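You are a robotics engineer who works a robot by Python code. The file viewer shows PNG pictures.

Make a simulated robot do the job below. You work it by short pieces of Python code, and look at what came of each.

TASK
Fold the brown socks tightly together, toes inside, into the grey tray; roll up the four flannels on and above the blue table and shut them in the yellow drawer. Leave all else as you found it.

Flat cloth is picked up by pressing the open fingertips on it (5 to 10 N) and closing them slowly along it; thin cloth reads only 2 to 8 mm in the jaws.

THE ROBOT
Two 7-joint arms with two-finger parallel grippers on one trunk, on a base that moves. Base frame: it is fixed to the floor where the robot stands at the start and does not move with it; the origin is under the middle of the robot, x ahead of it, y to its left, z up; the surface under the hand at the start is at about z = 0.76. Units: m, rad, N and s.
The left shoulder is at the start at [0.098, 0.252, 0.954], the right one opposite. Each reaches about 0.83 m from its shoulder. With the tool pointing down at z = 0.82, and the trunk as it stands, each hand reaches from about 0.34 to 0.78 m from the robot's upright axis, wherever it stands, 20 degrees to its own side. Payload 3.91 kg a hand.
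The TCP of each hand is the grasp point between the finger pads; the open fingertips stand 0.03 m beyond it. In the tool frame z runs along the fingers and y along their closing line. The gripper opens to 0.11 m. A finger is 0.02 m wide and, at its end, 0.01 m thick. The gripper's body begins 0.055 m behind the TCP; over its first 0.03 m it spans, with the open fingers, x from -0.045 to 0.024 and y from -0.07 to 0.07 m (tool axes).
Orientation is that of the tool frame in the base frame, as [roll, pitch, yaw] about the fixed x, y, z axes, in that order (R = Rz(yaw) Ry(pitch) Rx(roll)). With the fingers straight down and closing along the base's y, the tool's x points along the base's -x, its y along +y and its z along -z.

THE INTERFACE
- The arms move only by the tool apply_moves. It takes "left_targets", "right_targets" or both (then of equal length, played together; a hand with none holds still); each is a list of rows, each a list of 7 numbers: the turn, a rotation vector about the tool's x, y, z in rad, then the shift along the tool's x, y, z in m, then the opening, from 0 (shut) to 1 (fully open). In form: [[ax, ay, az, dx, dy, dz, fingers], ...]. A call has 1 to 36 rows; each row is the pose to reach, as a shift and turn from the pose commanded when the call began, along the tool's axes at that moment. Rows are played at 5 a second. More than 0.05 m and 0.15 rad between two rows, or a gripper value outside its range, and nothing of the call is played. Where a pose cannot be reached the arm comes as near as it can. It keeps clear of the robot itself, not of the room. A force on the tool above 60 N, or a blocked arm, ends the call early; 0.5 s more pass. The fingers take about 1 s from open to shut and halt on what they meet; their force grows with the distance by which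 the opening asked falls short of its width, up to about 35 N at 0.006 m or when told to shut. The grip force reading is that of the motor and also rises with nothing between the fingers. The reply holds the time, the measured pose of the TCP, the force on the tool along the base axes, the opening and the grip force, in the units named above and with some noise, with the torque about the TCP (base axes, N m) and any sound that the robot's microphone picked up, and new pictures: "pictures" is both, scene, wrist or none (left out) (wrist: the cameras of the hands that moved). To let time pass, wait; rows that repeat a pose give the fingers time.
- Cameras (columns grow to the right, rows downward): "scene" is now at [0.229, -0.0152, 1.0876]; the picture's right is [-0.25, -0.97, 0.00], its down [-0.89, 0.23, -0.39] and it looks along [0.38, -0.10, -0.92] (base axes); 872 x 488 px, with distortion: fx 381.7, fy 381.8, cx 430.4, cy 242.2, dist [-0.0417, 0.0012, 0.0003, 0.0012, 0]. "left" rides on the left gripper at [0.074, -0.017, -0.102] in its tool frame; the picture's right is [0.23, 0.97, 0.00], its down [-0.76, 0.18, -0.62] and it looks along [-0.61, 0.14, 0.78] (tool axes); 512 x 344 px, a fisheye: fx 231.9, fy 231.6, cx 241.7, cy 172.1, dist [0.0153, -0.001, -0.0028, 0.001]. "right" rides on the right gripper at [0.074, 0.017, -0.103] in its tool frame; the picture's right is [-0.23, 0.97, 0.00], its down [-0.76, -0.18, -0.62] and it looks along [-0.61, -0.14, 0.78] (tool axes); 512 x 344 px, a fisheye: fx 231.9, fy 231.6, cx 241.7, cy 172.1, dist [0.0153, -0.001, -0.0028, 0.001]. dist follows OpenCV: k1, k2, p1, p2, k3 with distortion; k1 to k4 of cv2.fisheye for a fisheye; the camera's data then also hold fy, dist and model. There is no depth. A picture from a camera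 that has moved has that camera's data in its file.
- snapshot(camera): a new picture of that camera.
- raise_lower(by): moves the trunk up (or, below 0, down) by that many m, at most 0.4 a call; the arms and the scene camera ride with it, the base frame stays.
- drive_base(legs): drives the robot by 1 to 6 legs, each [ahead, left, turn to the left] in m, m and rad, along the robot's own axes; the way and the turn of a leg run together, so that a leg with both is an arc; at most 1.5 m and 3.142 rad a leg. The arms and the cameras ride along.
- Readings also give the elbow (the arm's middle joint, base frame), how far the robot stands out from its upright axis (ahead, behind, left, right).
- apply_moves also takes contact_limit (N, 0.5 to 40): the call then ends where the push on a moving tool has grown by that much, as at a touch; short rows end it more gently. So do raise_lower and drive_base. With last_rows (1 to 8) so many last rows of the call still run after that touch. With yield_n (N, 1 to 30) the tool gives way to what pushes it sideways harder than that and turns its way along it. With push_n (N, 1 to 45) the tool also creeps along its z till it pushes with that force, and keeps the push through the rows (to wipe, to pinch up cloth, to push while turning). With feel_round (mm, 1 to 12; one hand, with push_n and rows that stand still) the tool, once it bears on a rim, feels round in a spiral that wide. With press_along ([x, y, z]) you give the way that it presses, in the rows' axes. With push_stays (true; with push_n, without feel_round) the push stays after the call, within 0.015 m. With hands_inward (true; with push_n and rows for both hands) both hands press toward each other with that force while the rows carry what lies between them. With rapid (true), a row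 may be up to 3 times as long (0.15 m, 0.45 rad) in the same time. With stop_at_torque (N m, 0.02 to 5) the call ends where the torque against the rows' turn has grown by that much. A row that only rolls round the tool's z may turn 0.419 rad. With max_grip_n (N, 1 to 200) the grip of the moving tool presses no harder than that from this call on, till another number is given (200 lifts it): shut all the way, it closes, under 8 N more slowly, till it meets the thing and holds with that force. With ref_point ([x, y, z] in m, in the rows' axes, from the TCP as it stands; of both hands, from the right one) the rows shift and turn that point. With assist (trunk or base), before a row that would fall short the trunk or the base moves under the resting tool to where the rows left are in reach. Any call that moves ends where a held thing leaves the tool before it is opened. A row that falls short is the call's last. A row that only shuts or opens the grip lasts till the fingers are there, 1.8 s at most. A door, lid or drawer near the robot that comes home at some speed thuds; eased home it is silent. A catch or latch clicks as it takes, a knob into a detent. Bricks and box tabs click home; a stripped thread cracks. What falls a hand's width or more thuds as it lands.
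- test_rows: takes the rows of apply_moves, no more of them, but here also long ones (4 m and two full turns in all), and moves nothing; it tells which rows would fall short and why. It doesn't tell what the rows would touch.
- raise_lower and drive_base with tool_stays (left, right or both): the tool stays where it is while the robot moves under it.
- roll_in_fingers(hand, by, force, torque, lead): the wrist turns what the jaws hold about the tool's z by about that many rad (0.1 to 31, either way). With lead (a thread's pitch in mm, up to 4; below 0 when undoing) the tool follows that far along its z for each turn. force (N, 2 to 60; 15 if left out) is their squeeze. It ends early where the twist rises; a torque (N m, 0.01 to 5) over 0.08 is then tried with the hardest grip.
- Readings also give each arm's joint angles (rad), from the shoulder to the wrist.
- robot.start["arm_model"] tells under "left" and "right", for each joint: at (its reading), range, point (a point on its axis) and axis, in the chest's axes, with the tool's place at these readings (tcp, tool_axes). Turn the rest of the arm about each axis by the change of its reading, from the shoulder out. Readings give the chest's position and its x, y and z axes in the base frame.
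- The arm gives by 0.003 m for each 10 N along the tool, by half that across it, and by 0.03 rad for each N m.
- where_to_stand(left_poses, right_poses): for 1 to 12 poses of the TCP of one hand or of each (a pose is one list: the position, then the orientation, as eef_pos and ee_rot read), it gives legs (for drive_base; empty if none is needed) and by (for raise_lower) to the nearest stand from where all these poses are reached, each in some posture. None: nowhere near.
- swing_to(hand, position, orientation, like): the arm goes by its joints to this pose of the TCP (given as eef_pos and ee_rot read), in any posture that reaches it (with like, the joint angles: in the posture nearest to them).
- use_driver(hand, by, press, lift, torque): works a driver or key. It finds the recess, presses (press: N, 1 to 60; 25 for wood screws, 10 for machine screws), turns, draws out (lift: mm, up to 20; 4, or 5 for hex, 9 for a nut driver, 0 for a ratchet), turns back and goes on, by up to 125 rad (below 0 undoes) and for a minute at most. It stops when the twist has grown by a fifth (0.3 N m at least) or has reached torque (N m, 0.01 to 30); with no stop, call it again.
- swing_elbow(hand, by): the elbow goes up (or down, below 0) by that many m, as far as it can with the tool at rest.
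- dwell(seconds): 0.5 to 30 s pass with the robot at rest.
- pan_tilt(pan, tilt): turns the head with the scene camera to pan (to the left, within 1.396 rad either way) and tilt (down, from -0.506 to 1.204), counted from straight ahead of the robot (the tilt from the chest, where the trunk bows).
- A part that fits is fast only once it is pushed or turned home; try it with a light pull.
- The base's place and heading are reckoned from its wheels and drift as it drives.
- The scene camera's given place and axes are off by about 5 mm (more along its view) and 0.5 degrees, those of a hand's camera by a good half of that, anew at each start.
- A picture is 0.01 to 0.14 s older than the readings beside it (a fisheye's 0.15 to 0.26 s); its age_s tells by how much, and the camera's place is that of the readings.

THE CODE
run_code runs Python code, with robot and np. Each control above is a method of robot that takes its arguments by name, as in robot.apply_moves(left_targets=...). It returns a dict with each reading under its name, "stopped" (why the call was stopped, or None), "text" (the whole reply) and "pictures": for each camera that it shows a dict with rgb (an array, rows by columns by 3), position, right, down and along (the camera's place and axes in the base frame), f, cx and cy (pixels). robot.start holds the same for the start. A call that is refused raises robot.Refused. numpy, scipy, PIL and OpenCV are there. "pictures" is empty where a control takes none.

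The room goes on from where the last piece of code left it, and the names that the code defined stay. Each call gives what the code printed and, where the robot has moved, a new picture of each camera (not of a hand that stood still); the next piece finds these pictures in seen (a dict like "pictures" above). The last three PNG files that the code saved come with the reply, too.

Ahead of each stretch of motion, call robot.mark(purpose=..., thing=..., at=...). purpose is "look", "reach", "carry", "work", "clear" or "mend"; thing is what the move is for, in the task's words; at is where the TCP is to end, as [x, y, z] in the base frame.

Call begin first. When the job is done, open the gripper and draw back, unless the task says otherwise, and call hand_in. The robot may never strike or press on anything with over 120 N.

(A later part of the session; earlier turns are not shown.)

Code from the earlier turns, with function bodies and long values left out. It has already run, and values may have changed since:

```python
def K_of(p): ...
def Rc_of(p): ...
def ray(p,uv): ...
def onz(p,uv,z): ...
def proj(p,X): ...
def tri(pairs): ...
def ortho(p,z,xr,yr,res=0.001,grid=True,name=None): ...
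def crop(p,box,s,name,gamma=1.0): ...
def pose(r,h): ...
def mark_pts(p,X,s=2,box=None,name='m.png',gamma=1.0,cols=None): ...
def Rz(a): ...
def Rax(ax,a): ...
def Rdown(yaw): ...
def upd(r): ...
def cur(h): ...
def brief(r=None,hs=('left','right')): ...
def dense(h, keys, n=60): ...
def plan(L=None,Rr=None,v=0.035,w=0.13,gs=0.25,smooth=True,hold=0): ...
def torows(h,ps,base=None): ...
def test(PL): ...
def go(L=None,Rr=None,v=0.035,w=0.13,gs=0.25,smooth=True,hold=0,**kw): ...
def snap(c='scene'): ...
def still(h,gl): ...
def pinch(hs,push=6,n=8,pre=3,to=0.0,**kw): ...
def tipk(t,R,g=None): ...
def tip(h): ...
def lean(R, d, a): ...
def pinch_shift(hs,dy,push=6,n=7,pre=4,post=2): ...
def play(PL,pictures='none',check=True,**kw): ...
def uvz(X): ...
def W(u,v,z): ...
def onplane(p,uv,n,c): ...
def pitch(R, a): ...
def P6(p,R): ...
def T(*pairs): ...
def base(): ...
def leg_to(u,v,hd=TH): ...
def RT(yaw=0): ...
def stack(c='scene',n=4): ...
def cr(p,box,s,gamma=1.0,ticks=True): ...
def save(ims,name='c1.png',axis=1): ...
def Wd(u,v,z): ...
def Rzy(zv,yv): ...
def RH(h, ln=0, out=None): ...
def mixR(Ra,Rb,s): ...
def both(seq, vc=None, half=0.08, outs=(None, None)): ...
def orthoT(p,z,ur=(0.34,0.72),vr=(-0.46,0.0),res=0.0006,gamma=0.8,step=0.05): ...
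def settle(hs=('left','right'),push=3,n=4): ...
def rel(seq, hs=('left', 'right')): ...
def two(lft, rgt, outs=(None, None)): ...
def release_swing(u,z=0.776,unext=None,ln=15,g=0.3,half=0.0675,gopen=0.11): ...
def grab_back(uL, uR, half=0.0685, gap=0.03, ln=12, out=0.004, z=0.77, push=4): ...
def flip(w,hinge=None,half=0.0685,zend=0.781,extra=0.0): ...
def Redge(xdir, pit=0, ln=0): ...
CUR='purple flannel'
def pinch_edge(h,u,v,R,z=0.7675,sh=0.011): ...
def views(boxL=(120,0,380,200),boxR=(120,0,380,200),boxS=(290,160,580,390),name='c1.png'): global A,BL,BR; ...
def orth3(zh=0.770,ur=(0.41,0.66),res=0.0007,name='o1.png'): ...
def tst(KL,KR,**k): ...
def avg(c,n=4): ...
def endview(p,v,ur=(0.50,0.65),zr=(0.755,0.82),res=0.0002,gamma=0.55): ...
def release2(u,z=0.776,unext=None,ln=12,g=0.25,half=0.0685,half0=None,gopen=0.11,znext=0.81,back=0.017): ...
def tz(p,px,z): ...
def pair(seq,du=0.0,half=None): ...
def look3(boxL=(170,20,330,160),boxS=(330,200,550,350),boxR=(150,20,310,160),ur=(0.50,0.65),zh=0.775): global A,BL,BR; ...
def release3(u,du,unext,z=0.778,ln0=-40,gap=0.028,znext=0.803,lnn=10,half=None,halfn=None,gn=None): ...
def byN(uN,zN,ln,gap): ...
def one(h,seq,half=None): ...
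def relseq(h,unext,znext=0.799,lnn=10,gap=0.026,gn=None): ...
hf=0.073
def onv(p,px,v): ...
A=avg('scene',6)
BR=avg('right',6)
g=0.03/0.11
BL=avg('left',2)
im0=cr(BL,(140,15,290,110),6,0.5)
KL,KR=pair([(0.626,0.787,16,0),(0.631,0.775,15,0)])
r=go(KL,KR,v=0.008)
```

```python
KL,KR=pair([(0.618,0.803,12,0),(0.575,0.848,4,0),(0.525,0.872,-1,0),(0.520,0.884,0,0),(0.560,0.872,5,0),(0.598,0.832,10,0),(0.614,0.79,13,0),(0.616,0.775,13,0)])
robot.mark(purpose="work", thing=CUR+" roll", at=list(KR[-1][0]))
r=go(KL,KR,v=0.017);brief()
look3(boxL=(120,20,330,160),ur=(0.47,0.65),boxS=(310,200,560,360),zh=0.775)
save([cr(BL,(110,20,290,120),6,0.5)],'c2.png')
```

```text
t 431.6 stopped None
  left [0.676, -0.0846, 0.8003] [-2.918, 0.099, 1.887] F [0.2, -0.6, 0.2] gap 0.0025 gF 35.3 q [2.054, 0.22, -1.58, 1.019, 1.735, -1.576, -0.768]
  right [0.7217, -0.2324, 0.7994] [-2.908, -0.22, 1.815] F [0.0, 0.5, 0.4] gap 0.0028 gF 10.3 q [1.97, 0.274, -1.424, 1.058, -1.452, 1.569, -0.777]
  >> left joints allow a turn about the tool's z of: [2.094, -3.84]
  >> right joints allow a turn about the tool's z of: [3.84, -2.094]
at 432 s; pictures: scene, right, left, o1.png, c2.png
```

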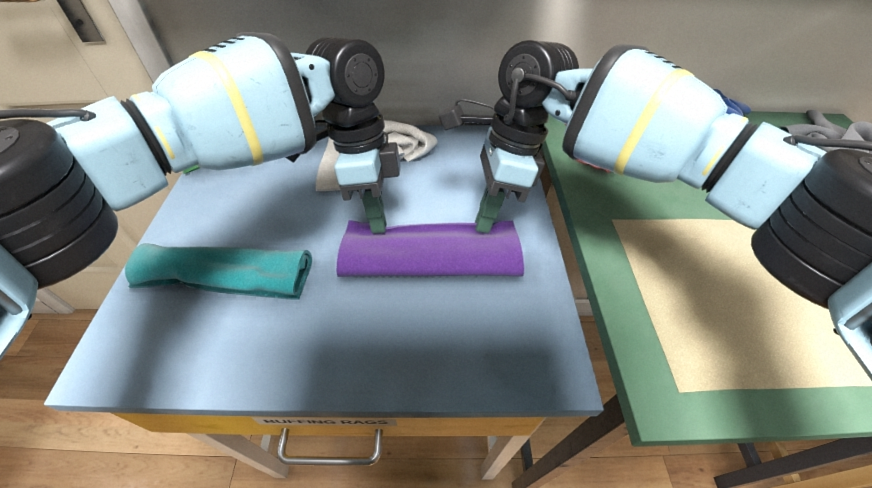

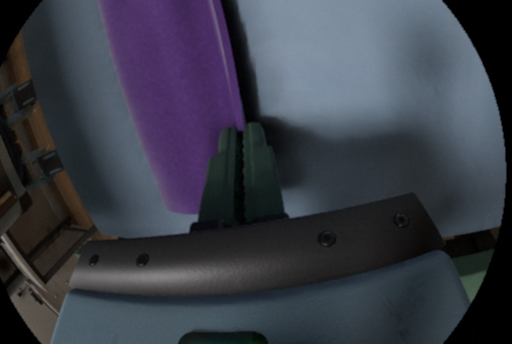

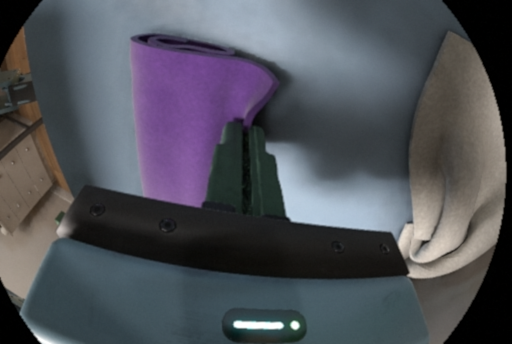

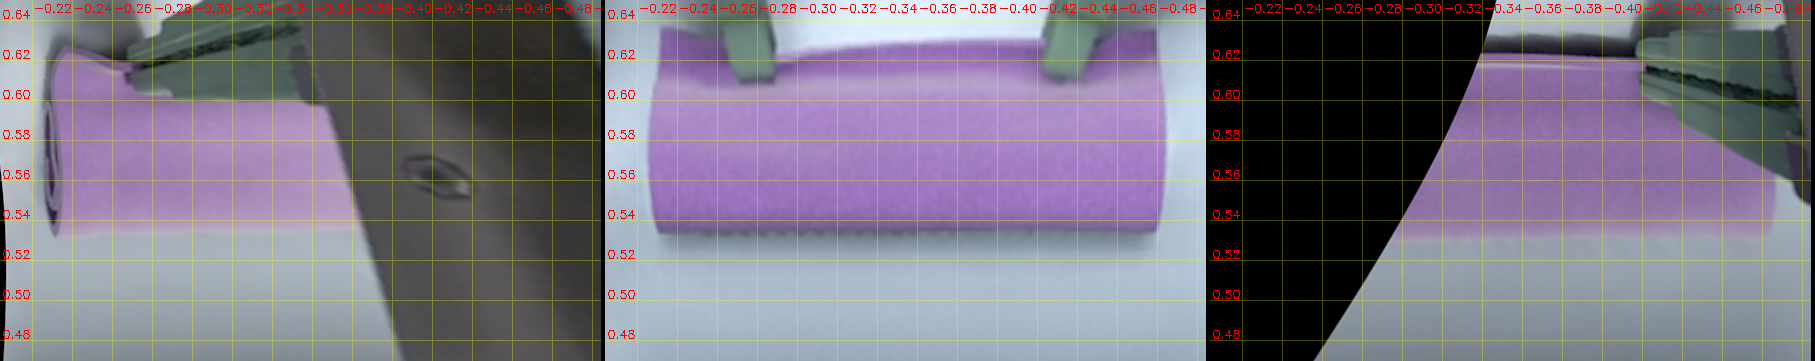

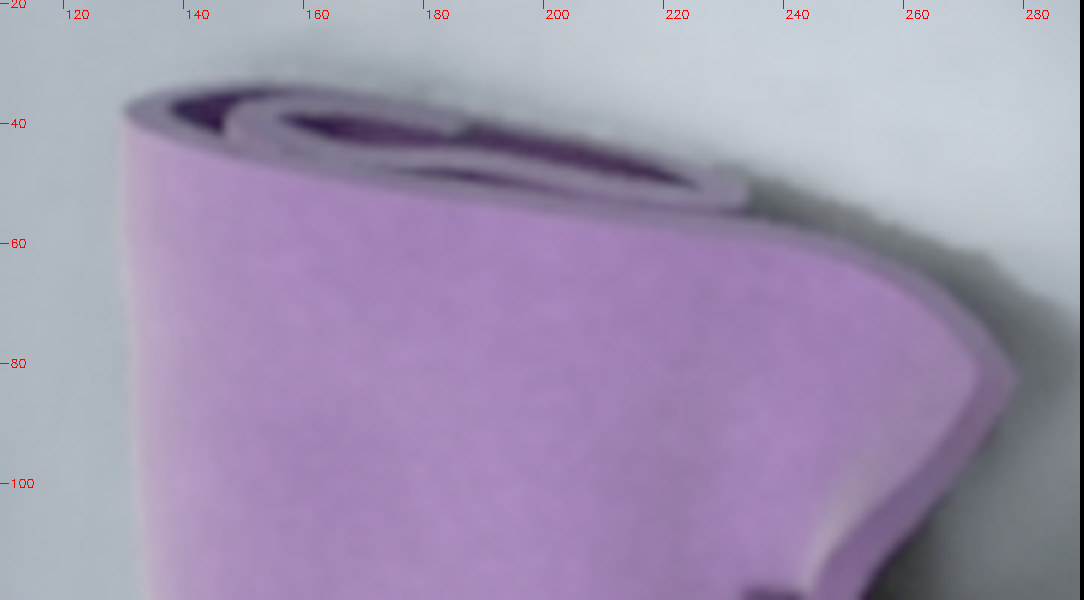

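```python
A=avg('scene',10)
save([cr(A,(270,238,335,310),11,0.55),cr(A,(110,230,320,310),5,0.6)],'c1.png')
for px in [(306,251),(313,258),(302,297),(297,293)]: print(px,tz(A,px,0.772),tz(A,px,0.785))
```

```text
(306, 251) [ 0.5839 -0.1758  0.772 ] [ 0.5736 -0.1812  0.785 ]
(313, 258) [ 0.5712 -0.1885  0.772 ] [ 0.5612 -0.1935  0.785 ]
(302, 297) [ 0.5066 -0.1864  0.772 ] [ 0.4986 -0.1915  0.785 ]
(297, 293) [ 0.5128 -0.1783  0.772 ] [ 0.5046 -0.1837  0.785 ]
at 432 s; pictures: c1.png
```

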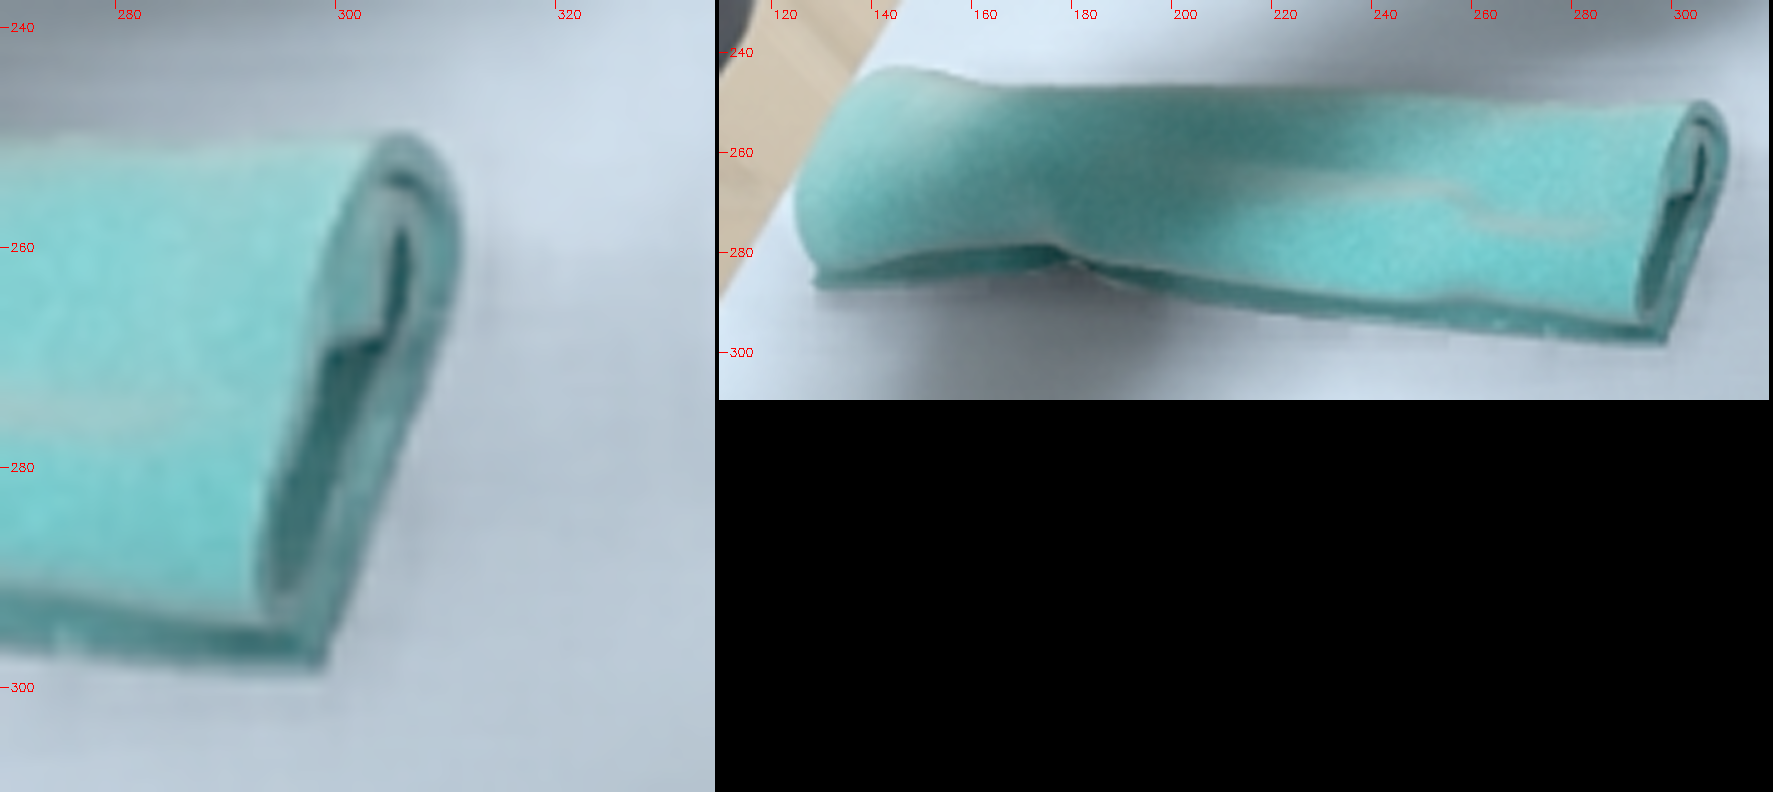

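```python
KL,KR=pair([(0.605,0.80,10,0),(0.55,0.87,2,0),(0.48,0.95,0,0),(0.41,0.995,0,0),(0.34,0.99,2,0),(0.30,0.975,4,0),(0.305,0.96,4,0),(0.365,0.94,0,0),(0.46,0.90,-8,0),(0.56,0.85,-22,0),(0.625,0.81,-35,0)])
print(tst(KL,KR,v=0.022))
robot.mark(purpose="mend", thing=CUR, at=list(KR[-1][0]))
r=go(KL,KR,v=0.022,w=0.13)
KL,KR=pair([(0.65,0.795,-38,0)]);r=go(KL,KR,v=0.009);brief()
look3(ur=(0.39,0.69),boxS=(310,180,560,380),zh=0.767,boxL=(170,20,330,160))
```

```text
(37, 'every row is in reach')
t 441.4 stopped None
  left [0.6877, -0.081, 0.8153] [2.476, 0.082, 1.804] F [0.0, 0.1, -0.1] gap 0.0025 gF 34.9 q [2.094, 0.478, -1.737, 1.763, 0.824, -1.161, -0.108]
  right [0.7331, -0.2279, 0.816] [2.461, -0.178, 2.007] F [-1.7, 0.6, -0.3] gap 0.0028 gF 10.9 q [1.95, 0.55, -1.56, 1.785, -2.354, 1.103, -0.244]
  >> left joints allow a turn about the tool's z of: [3.491, -4.363]
  >> right joints allow a turn about the tool's z of: [4.014, -3.491]
at 441 s; pictures: scene, right, left, c1.png, o1.png
```

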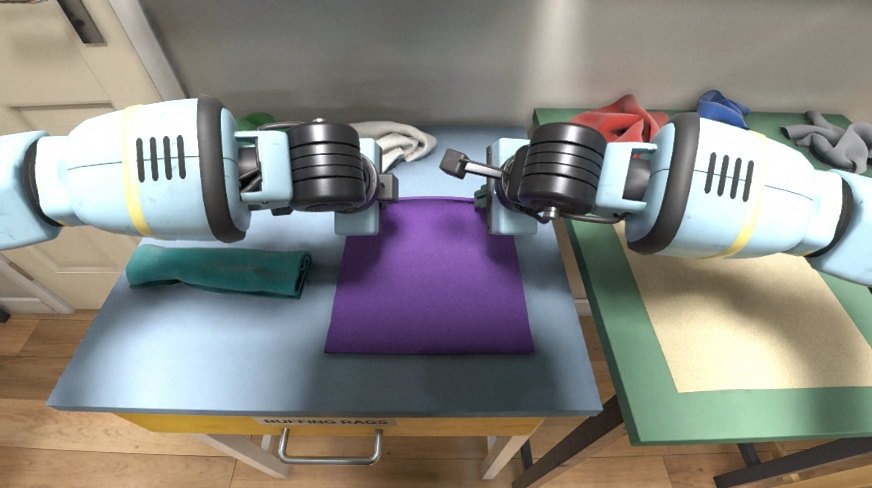

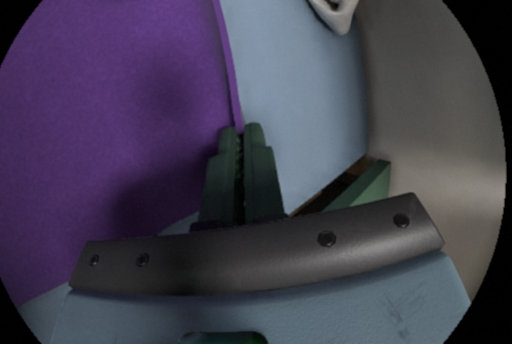

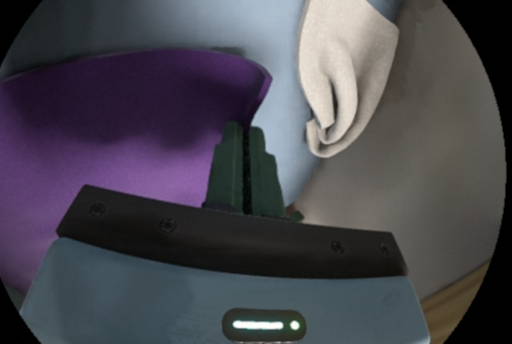

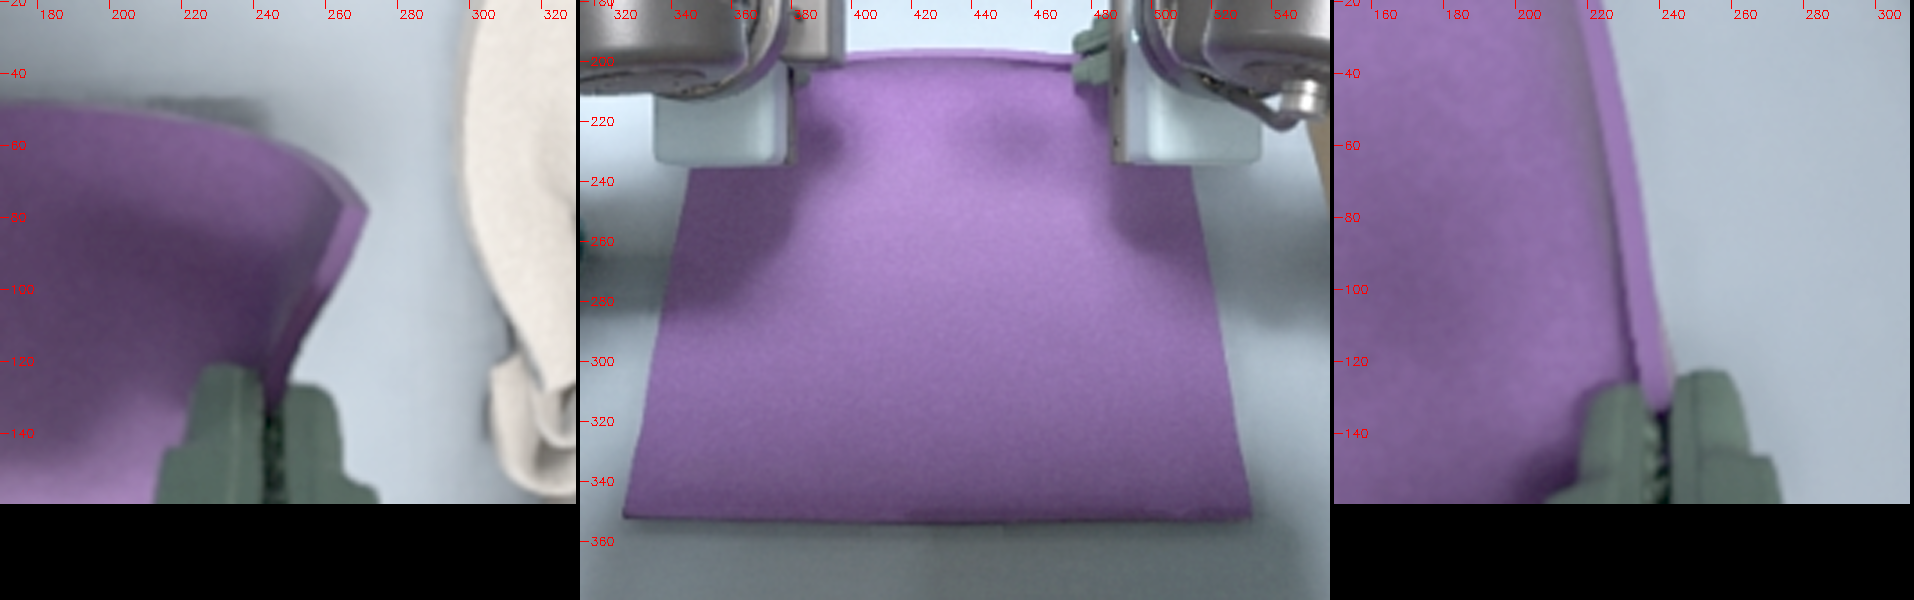

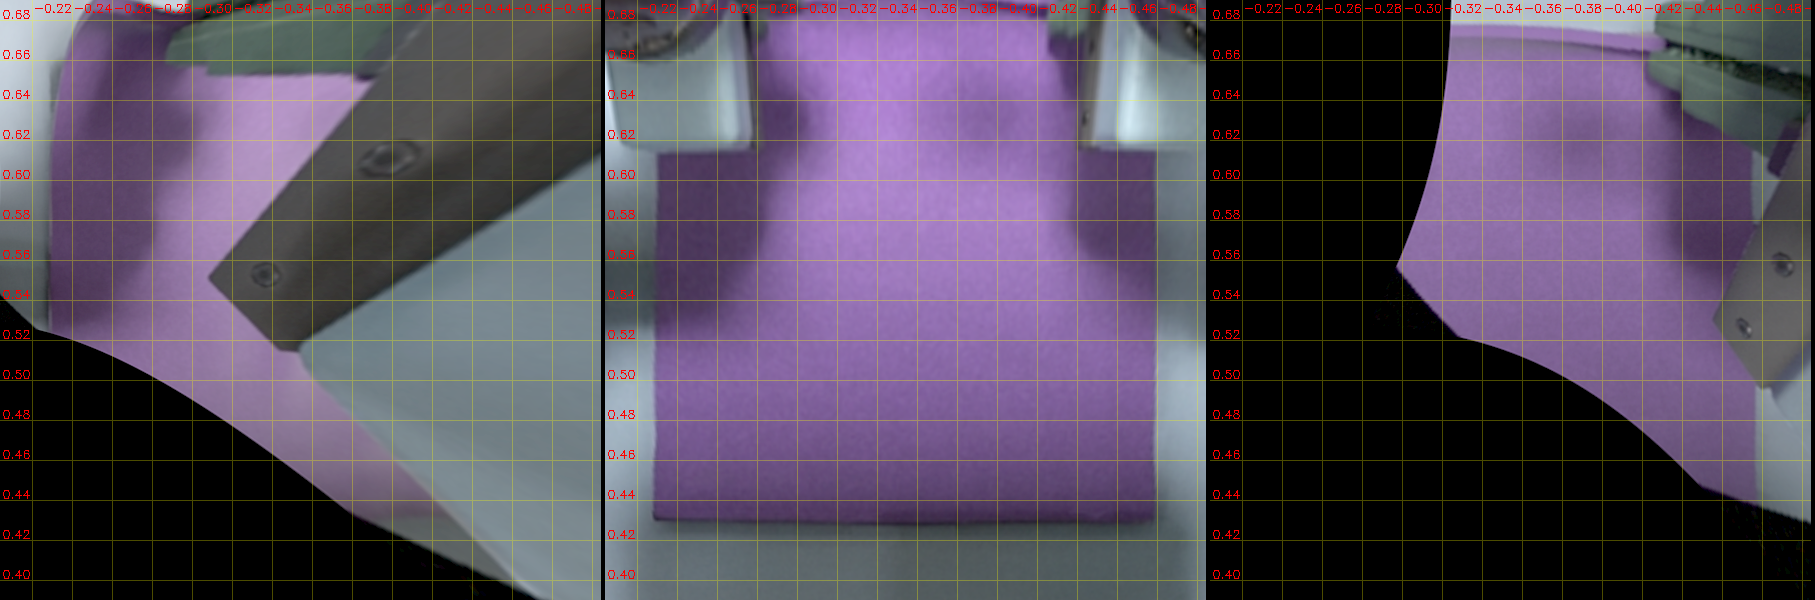

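```python
VC=-0.351
KL,KR=pair([(0.637,0.792,-39,0),(0.618,0.784,-40,0),(0.606,0.776,-40,0)])
robot.mark(purpose="work", thing=CUR+" hem", at=list(KR[-1][0]))
r=go(KL,KR,v=0.010);brief()
look3(ur=(0.56,0.68),boxS=(330,190,550,300),zh=0.772,boxL=(170,20,330,160))
```

```text
t 443.1 stopped None
  left [0.6442, -0.0908, 0.7955] [2.442, 0.082, 1.806] F [0.4, -0.3, 0.1] gap 0.0025 gF 34.9 q [2.058, 0.522, -1.778, 1.939, 0.679, -1.229, 0.045]
  right [0.6893, -0.2391, 0.7961] [2.436, -0.178, 2.012] F [-1.3, 0.8, 0.1] gap 0.0028 gF 10.9 q [1.904, 0.59, -1.6, 1.951, -2.492, 1.157, -0.105]
  >> left joints allow a turn about the tool's z of: [3.665, -4.363]
  >> right joints allow a turn about the tool's z of: [3.84, -3.84]
at 443 s; pictures: scene, right, left, c1.png, o1.png
```

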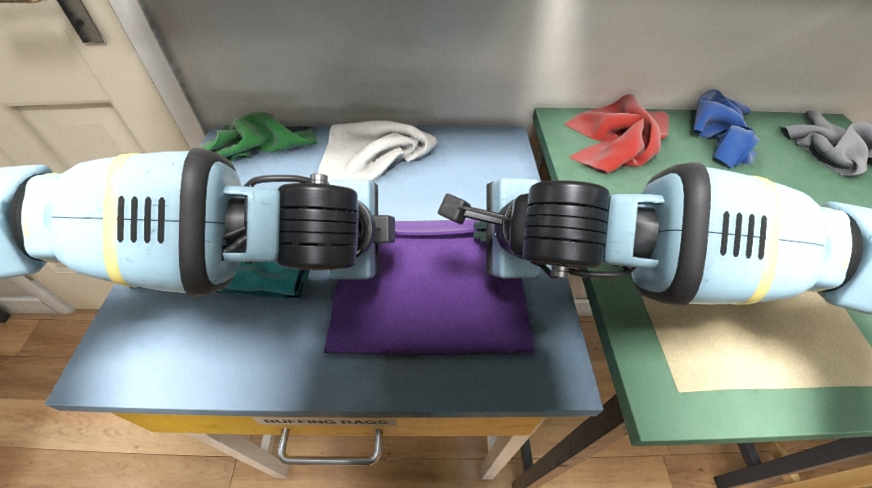

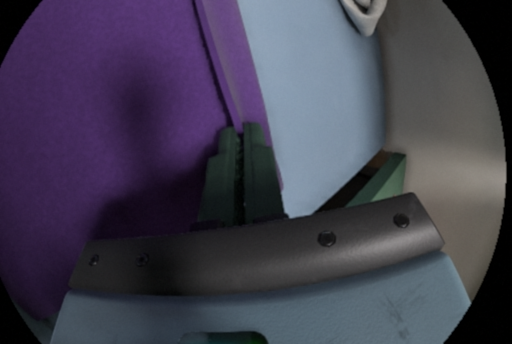

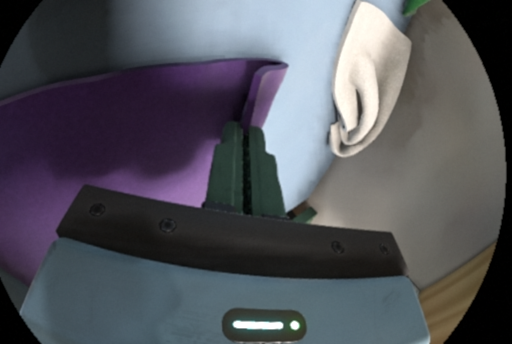

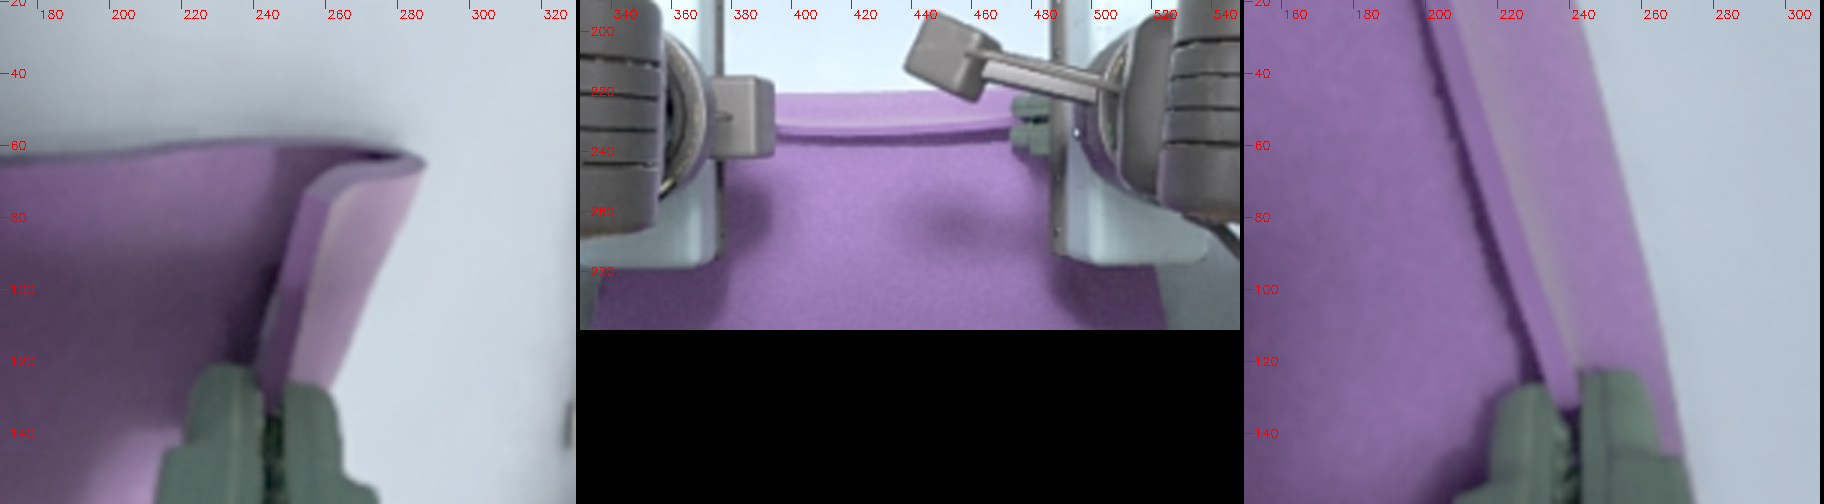

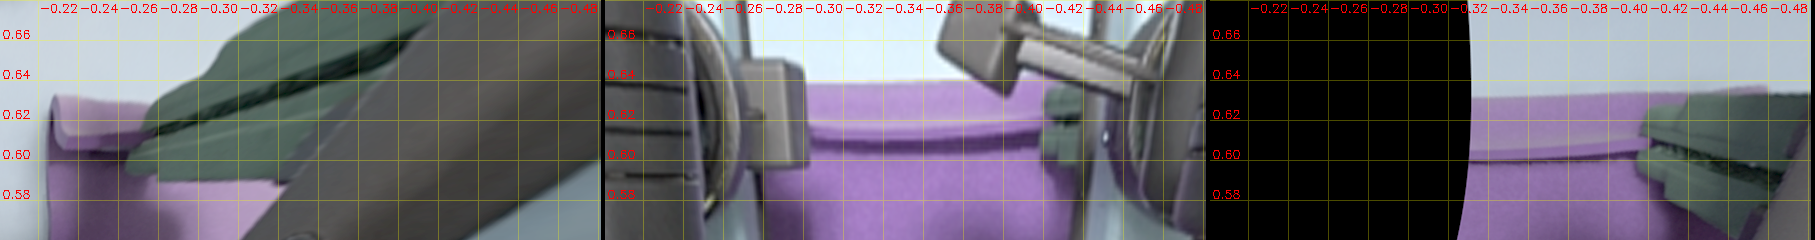

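```python
KL,KR=pair([(0.598,0.7755,-40,0)])
robot.mark(purpose="work", thing=CUR+" hem", at=list(KR[-1][0]))
go(KL,KR,v=0.008)
def relhem(h,unext,gap=0.022):
    u,_,z=uvz(tip(h));g=gap/0.11
    return [(u-0.001,z+0.001,-37,0.10),(u-0.005,z-0.001,-25,0.17),(u-0.008,z-0.002,-12,g),(u-0.004,z+0.012,-4,g),(unext,0.791,8,g)]
KL=one('left',relhem('left',0.619))[0];KR=one('right',relhem('right',0.623))[1]
robot.mark(purpose="reach", thing=CUR+" roll", at=list(KR[-1][0]))
r=go(KL,KR,v=0.013,w=0.13,gs=0.055);brief()
look3(ur=(0.56,0.68),boxS=(330,190,550,300),zh=0.771,boxL=(170,20,330,160))
```

```text
t 446.7 stopped None
  left [0.6757, -0.0814, 0.8167] [-3.0, 0.103, 1.878] F [-0.1, 0.1, 0.0] gap 0.0218 gF 0.1 q [2.091, 0.274, -1.588, 1.136, 1.707, -1.527, -0.712]
  right [0.7238, -0.2278, 0.8169] [-3.004, -0.227, 1.845] F [-0.6, 0.0, 0.4] gap 0.0213 gF 0.0 q [2.005, 0.307, -1.44, 1.152, -1.482, 1.513, -0.737]
  >> left joints allow a turn about the tool's z of: [2.269, -3.665]
  >> right joints allow a turn about the tool's z of: [3.665, -2.269]
at 447 s; pictures: scene, right, left, c1.png, o1.png
```

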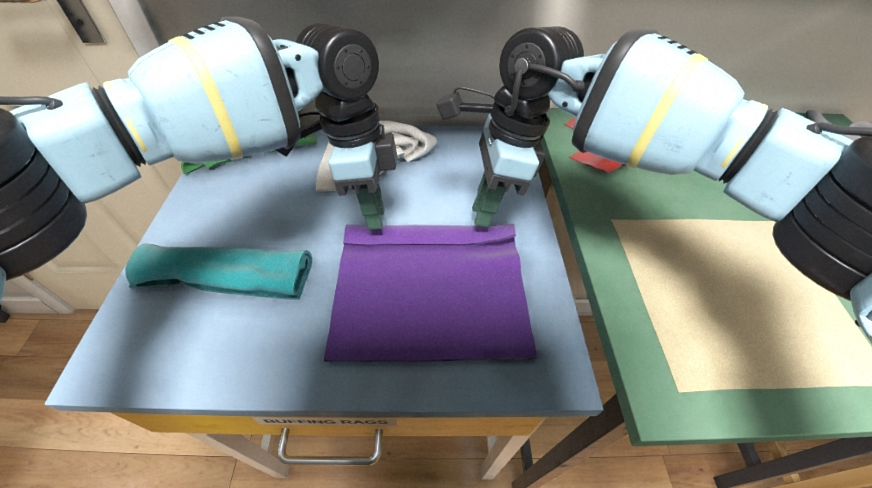

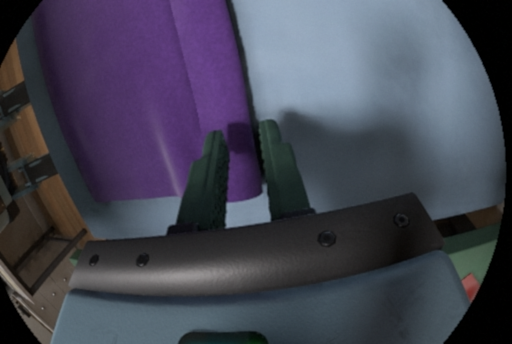

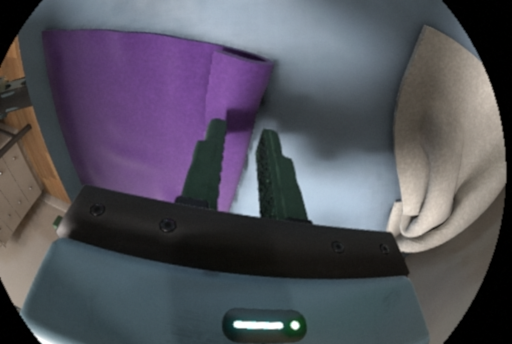

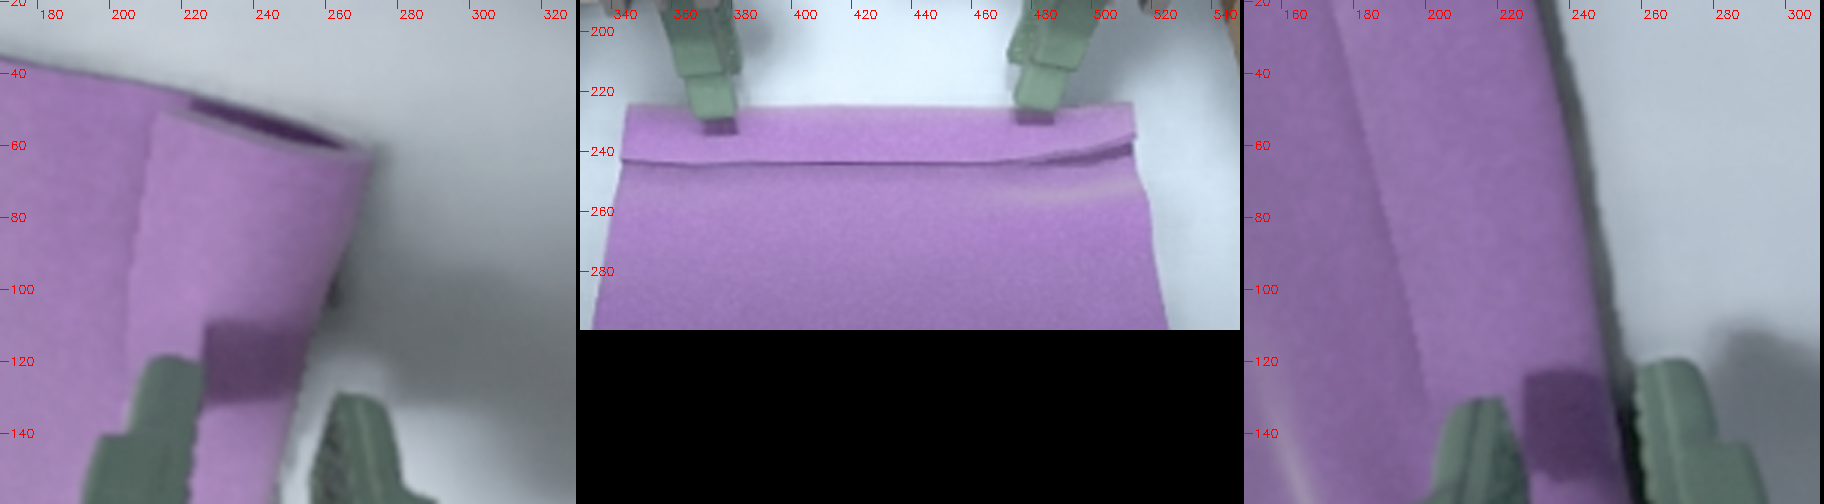

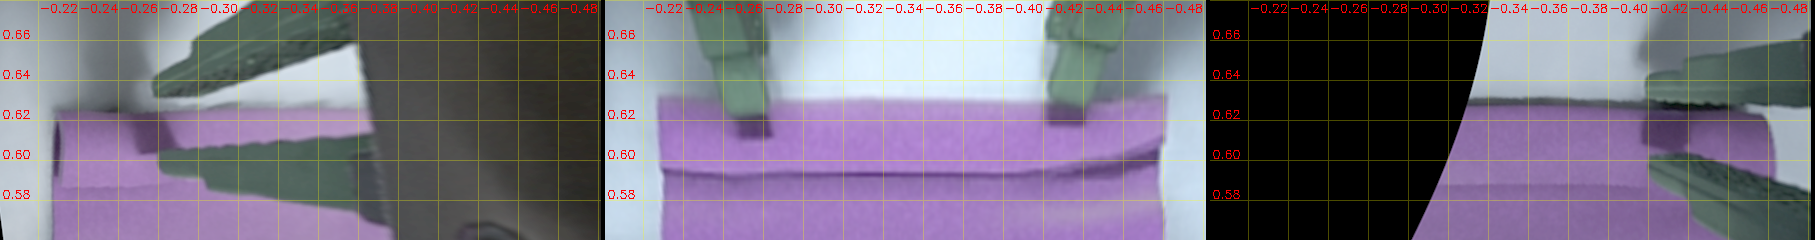

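```python
g=0.021/0.11
KL,KR=two([(0.618,VC+hf,0.770,8,g)],[(0.620,VC-hf,0.771,8,g)])
robot.mark(purpose="reach", thing=CUR+" roll", at=list(KR[-1][0]))
go(KL,KR,v=0.011)
r=pinch_shift(['left','right'],-0.006,push=3,pre=3,n=4,post=2)
print('tips',uvz(tip('left')),uvz(tip('right')),'gaps',r['left_finger_gap'],r['right_finger_gap'])
KL,KR=pair([(0.610,0.786,-4,0),(0.602,0.798,-24,0),(0.596,0.798,-38,0)],du=0.002)
robot.mark(purpose="work", thing=CUR+" roll", at=list(KR[-1][0]))
r=go(KL,KR,v=0.014,w=0.13);brief()
look3(ur=(0.54,0.68),boxS=(330,190,550,300),zh=0.785,boxL=(170,20,330,160))
```

```text
tips [ 0.6121 -0.2786  0.771 ] [ 0.6148 -0.423   0.7686] gaps 0.0034 0.0034
t 450.9 stopped stopped in row 6 (right hand): the held thing left the tool; the commanded pose is now the measured one
  left [0.6439, -0.0905, 0.8196] [2.686, 0.091, 1.822] F [0.2, 0.2, -0.2] gap 0.0034 gF 35.2 q [2.157, 0.504, -1.733, 1.831, 1.094, -1.225, -0.154]
  right [0.6912, -0.2383, 0.8205] [2.67, -0.199, 1.965] F [-1.0, 0.8, 0.2] gap 0.0003 gF 0.1 q [1.993, 0.559, -1.541, 1.843, -2.103, 1.216, -0.264]
  >> left joints allow a turn about the tool's z of: [2.967, -4.363]
  >> right joints allow a turn about the tool's z of: [4.014, -3.142]
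  >> stopped in row 6 (right hand): the held thing left the tool; the commanded pose is now the measured one
Traceback (most recent call last):
  File "code141", line 9, in <module>
    r=go(KL,KR,v=0.014,w=0.13);brief()
  File "code5", line 65, in go
    return play(plan(L,Rr,v,w,gs,smooth,hold),**kw)
  File "code26", line 16, in play
    brief(); raise RuntimeError('stopped')
             ^^^^^^^^^^^^^^^^^^^^^^^^^^^^^
RuntimeError: stopped
at 451 s; pictures: scene, right, left
```

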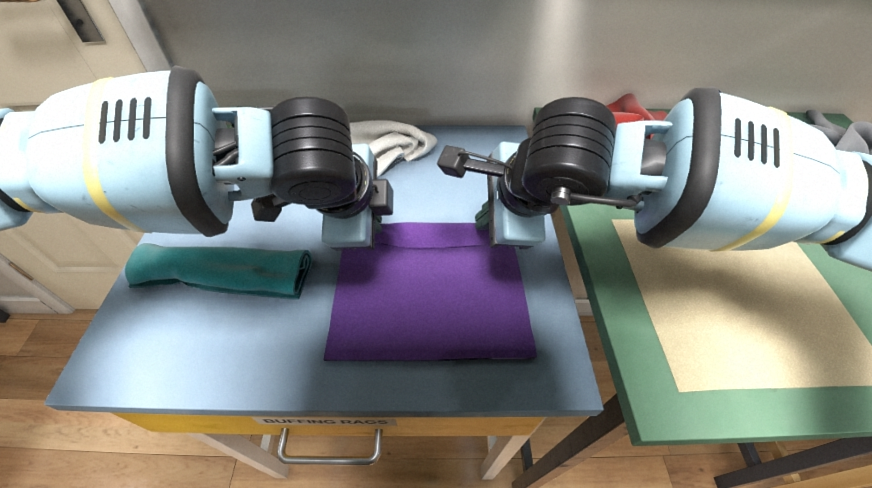

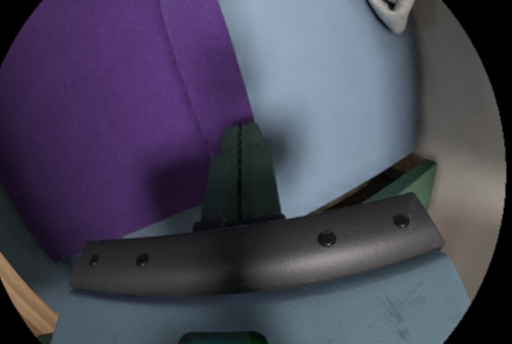

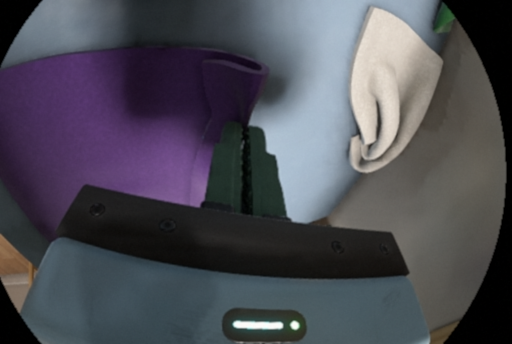

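```python
look3(ur=(0.54,0.68),boxS=(330,190,550,300),zh=0.771,boxL=(170,20,330,160),boxR=(130,20,290,160))
print(uvz(tip('left')),uvz(tip('right')))
for px in [(183,60),(207,140),(236,60),(252,115)]: print('R',px,tz(BR,px,0.771))
for px in [(440,223),(480,223),(440,248),(480,246)]: print('S',px,tz(A,px,0.777))
```

```text
[ 0.6006 -0.2774  0.7963] [ 0.6026 -0.4243  0.7978]
R (183, 60) [ 0.585  -0.3644  0.771 ]
R (207, 140) [ 0.586  -0.4243  0.771 ]
R (236, 60) [ 0.6225 -0.3733  0.771 ]
R (252, 115) [ 0.625  -0.4169  0.771 ]
S (440, 223) [ 0.6334 -0.3703  0.777 ]
S (480, 223) [ 0.6334 -0.4307  0.777 ]
S (440, 248) [ 0.5849 -0.3694  0.777 ]
S (480, 246) [ 0.5885 -0.4269  0.777 ]
at 451 s; pictures: c1.png, o1.png
```

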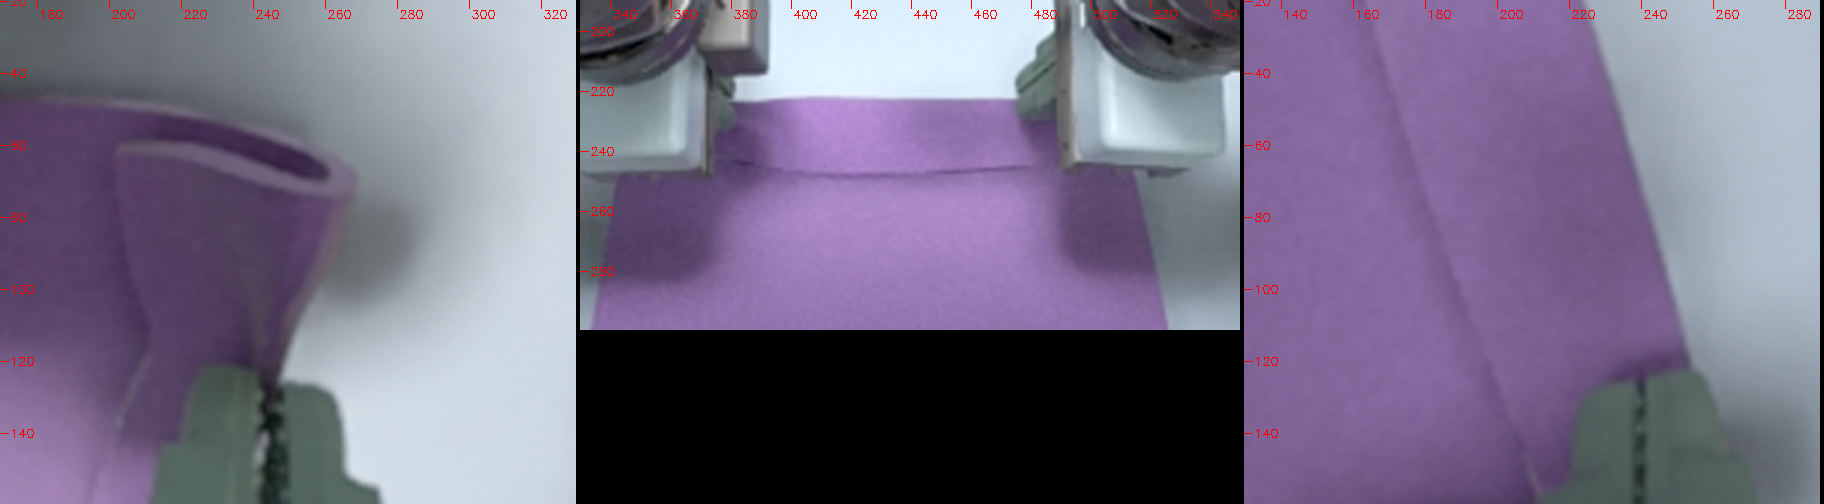

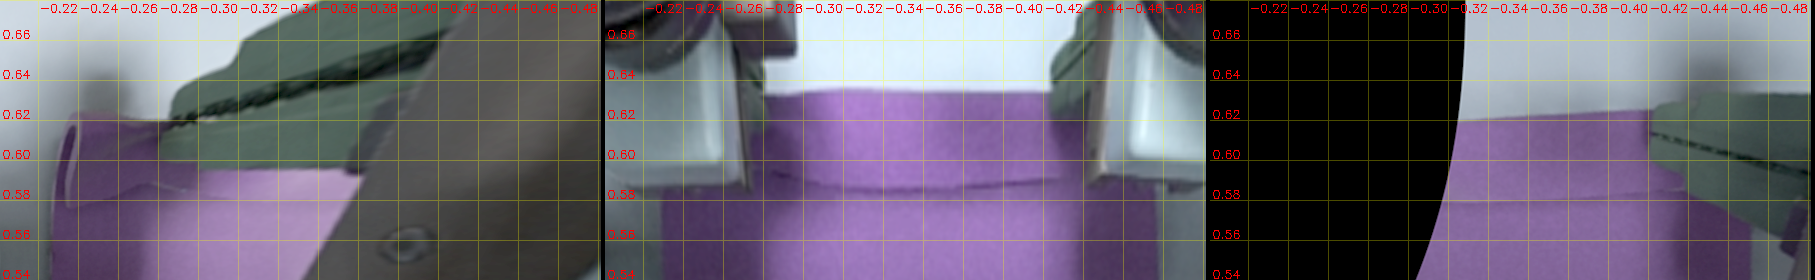

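```python
g=0.026/0.11
K=one('right',[(0.612,0.795,-5,g),(0.618,0.785,8,g),(0.6175,0.770,8,g)])
robot.mark(purpose="mend", thing=CUR+" roll", at=list(K[1][-1][0]))
go(*K,v=0.012,gs=0.1)
r=pinch_shift(['right'],-0.008,push=4,pre=3,n=5,post=2)
print(uvz(tip('right')),r['right_finger_gap'])
vl,vr=VC+hf,VC-hf
KL,KR=two([(0.601,vl,0.796,-27,0),(0.599,vl,0.798,-30,0),(0.594,vl,0.799,-38,0)],[(0.608,vr,0.783,-4,0),(0.601,vr,0.793,-24,0),(0.594,vr,0.794,-38,0)])
r=go(KL,KR,v=0.014,w=0.13);brief()
look3(ur=(0.54,0.68),boxS=(330,190,550,300),zh=0.785,boxL=(170,20,330,160))
```

```text
[ 0.609  -0.4225  0.7694] 0.0045
t 457.1 stopped None
  left [0.6334, -0.0938, 0.8193] [2.471, 0.082, 1.801] F [0.2, 0.1, 0.1] gap 0.0031 gF 35.1 q [2.128, 0.536, -1.773, 1.99, 0.777, -1.255, 0.037]
  right [0.6792, -0.2425, 0.8126] [2.468, -0.18, 2.005] F [-1.0, 0.4, 0.1] gap 0.0039 gF 34.4 q [1.936, 0.6, -1.58, 1.995, -2.421, 1.206, -0.11]
  >> left joints allow a turn about the tool's z of: [3.665, -4.363]
  >> right joints allow a turn about the tool's z of: [3.84, -3.665]
at 457 s; pictures: scene, right, left, c1.png, o1.png
```

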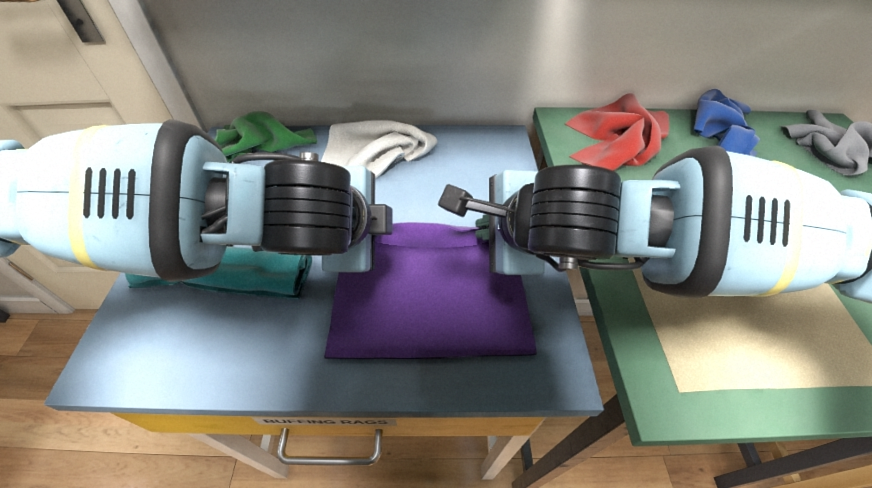

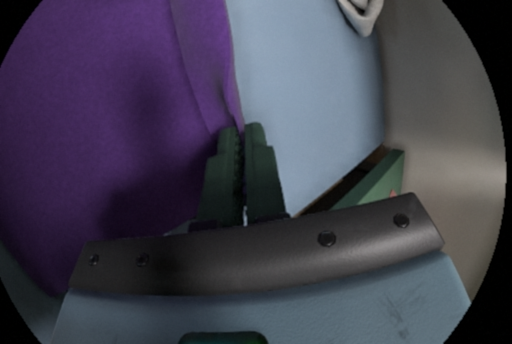

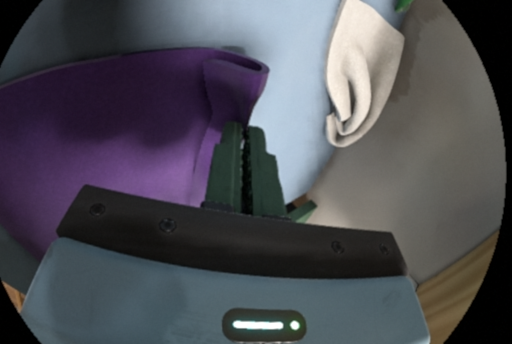

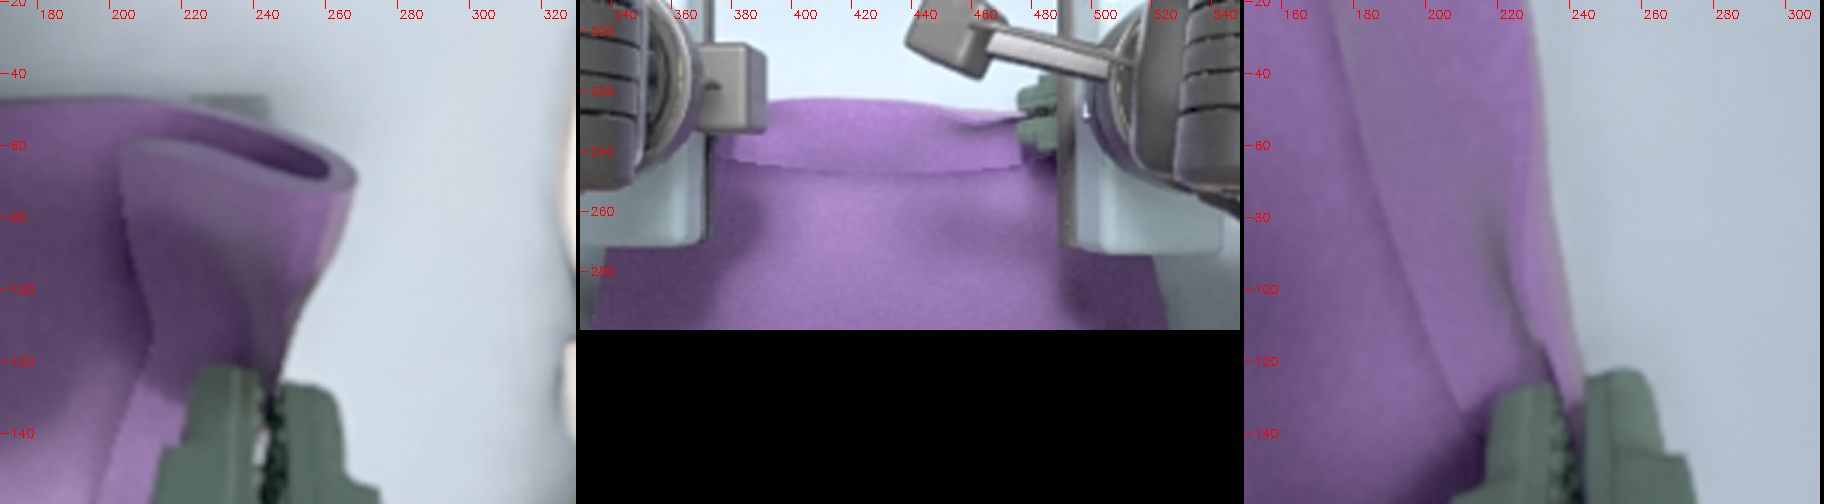

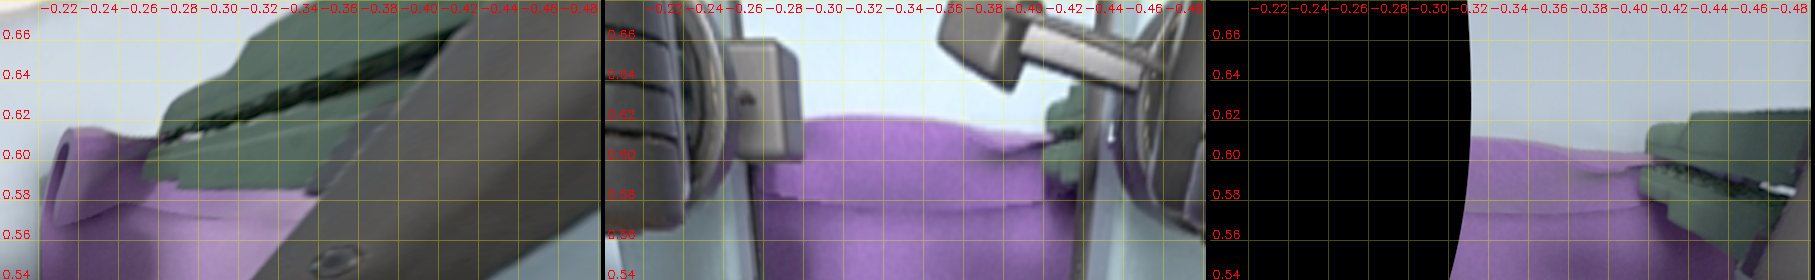

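```python
KL,KR=two([(0.586,vl,0.806,-39,0),(0.574,vl,0.806,-40,0),(0.559,vl,0.799,-41,0),(0.548,vl,0.788,-41,0),(0.543,vl,0.779,-40,0)],
          [(0.587,vr,0.801,-39,0),(0.576,vr,0.801,-40,0),(0.563,vr,0.795,-41,0),(0.553,vr,0.786,-41,0),(0.548,vr,0.779,-40,0)])
robot.mark(purpose="work", thing=CUR+" roll", at=list(KR[-1][0]))
r=go(KL,KR,v=0.010,w=0.13);brief()
look3(ur=(0.41,0.63),boxS=(320,220,550,370),zh=0.776,boxL=(170,20,330,160))
```

```text
t 459.1 stopped None
  left [0.5839, -0.11, 0.7993] [2.438, 0.08, 1.803] F [0.3, 0.3, 0.6] gap 0.0031 gF 35.1 q [2.079, 0.545, -1.826, 2.159, 0.628, -1.361, 0.195]
  right [0.6341, -0.2557, 0.798] [2.428, -0.175, 2.014] F [-1.0, 0.8, 0.1] gap 0.0039 gF 34.7 q [1.887, 0.627, -1.627, 2.157, -2.574, 1.285, 0.017]
  >> left joints allow a turn about the tool's z of: [3.84, -4.363]
  >> right joints allow a turn about the tool's z of: [3.665, -3.84]
at 459 s; pictures: scene, right, left, c1.png, o1.png
```

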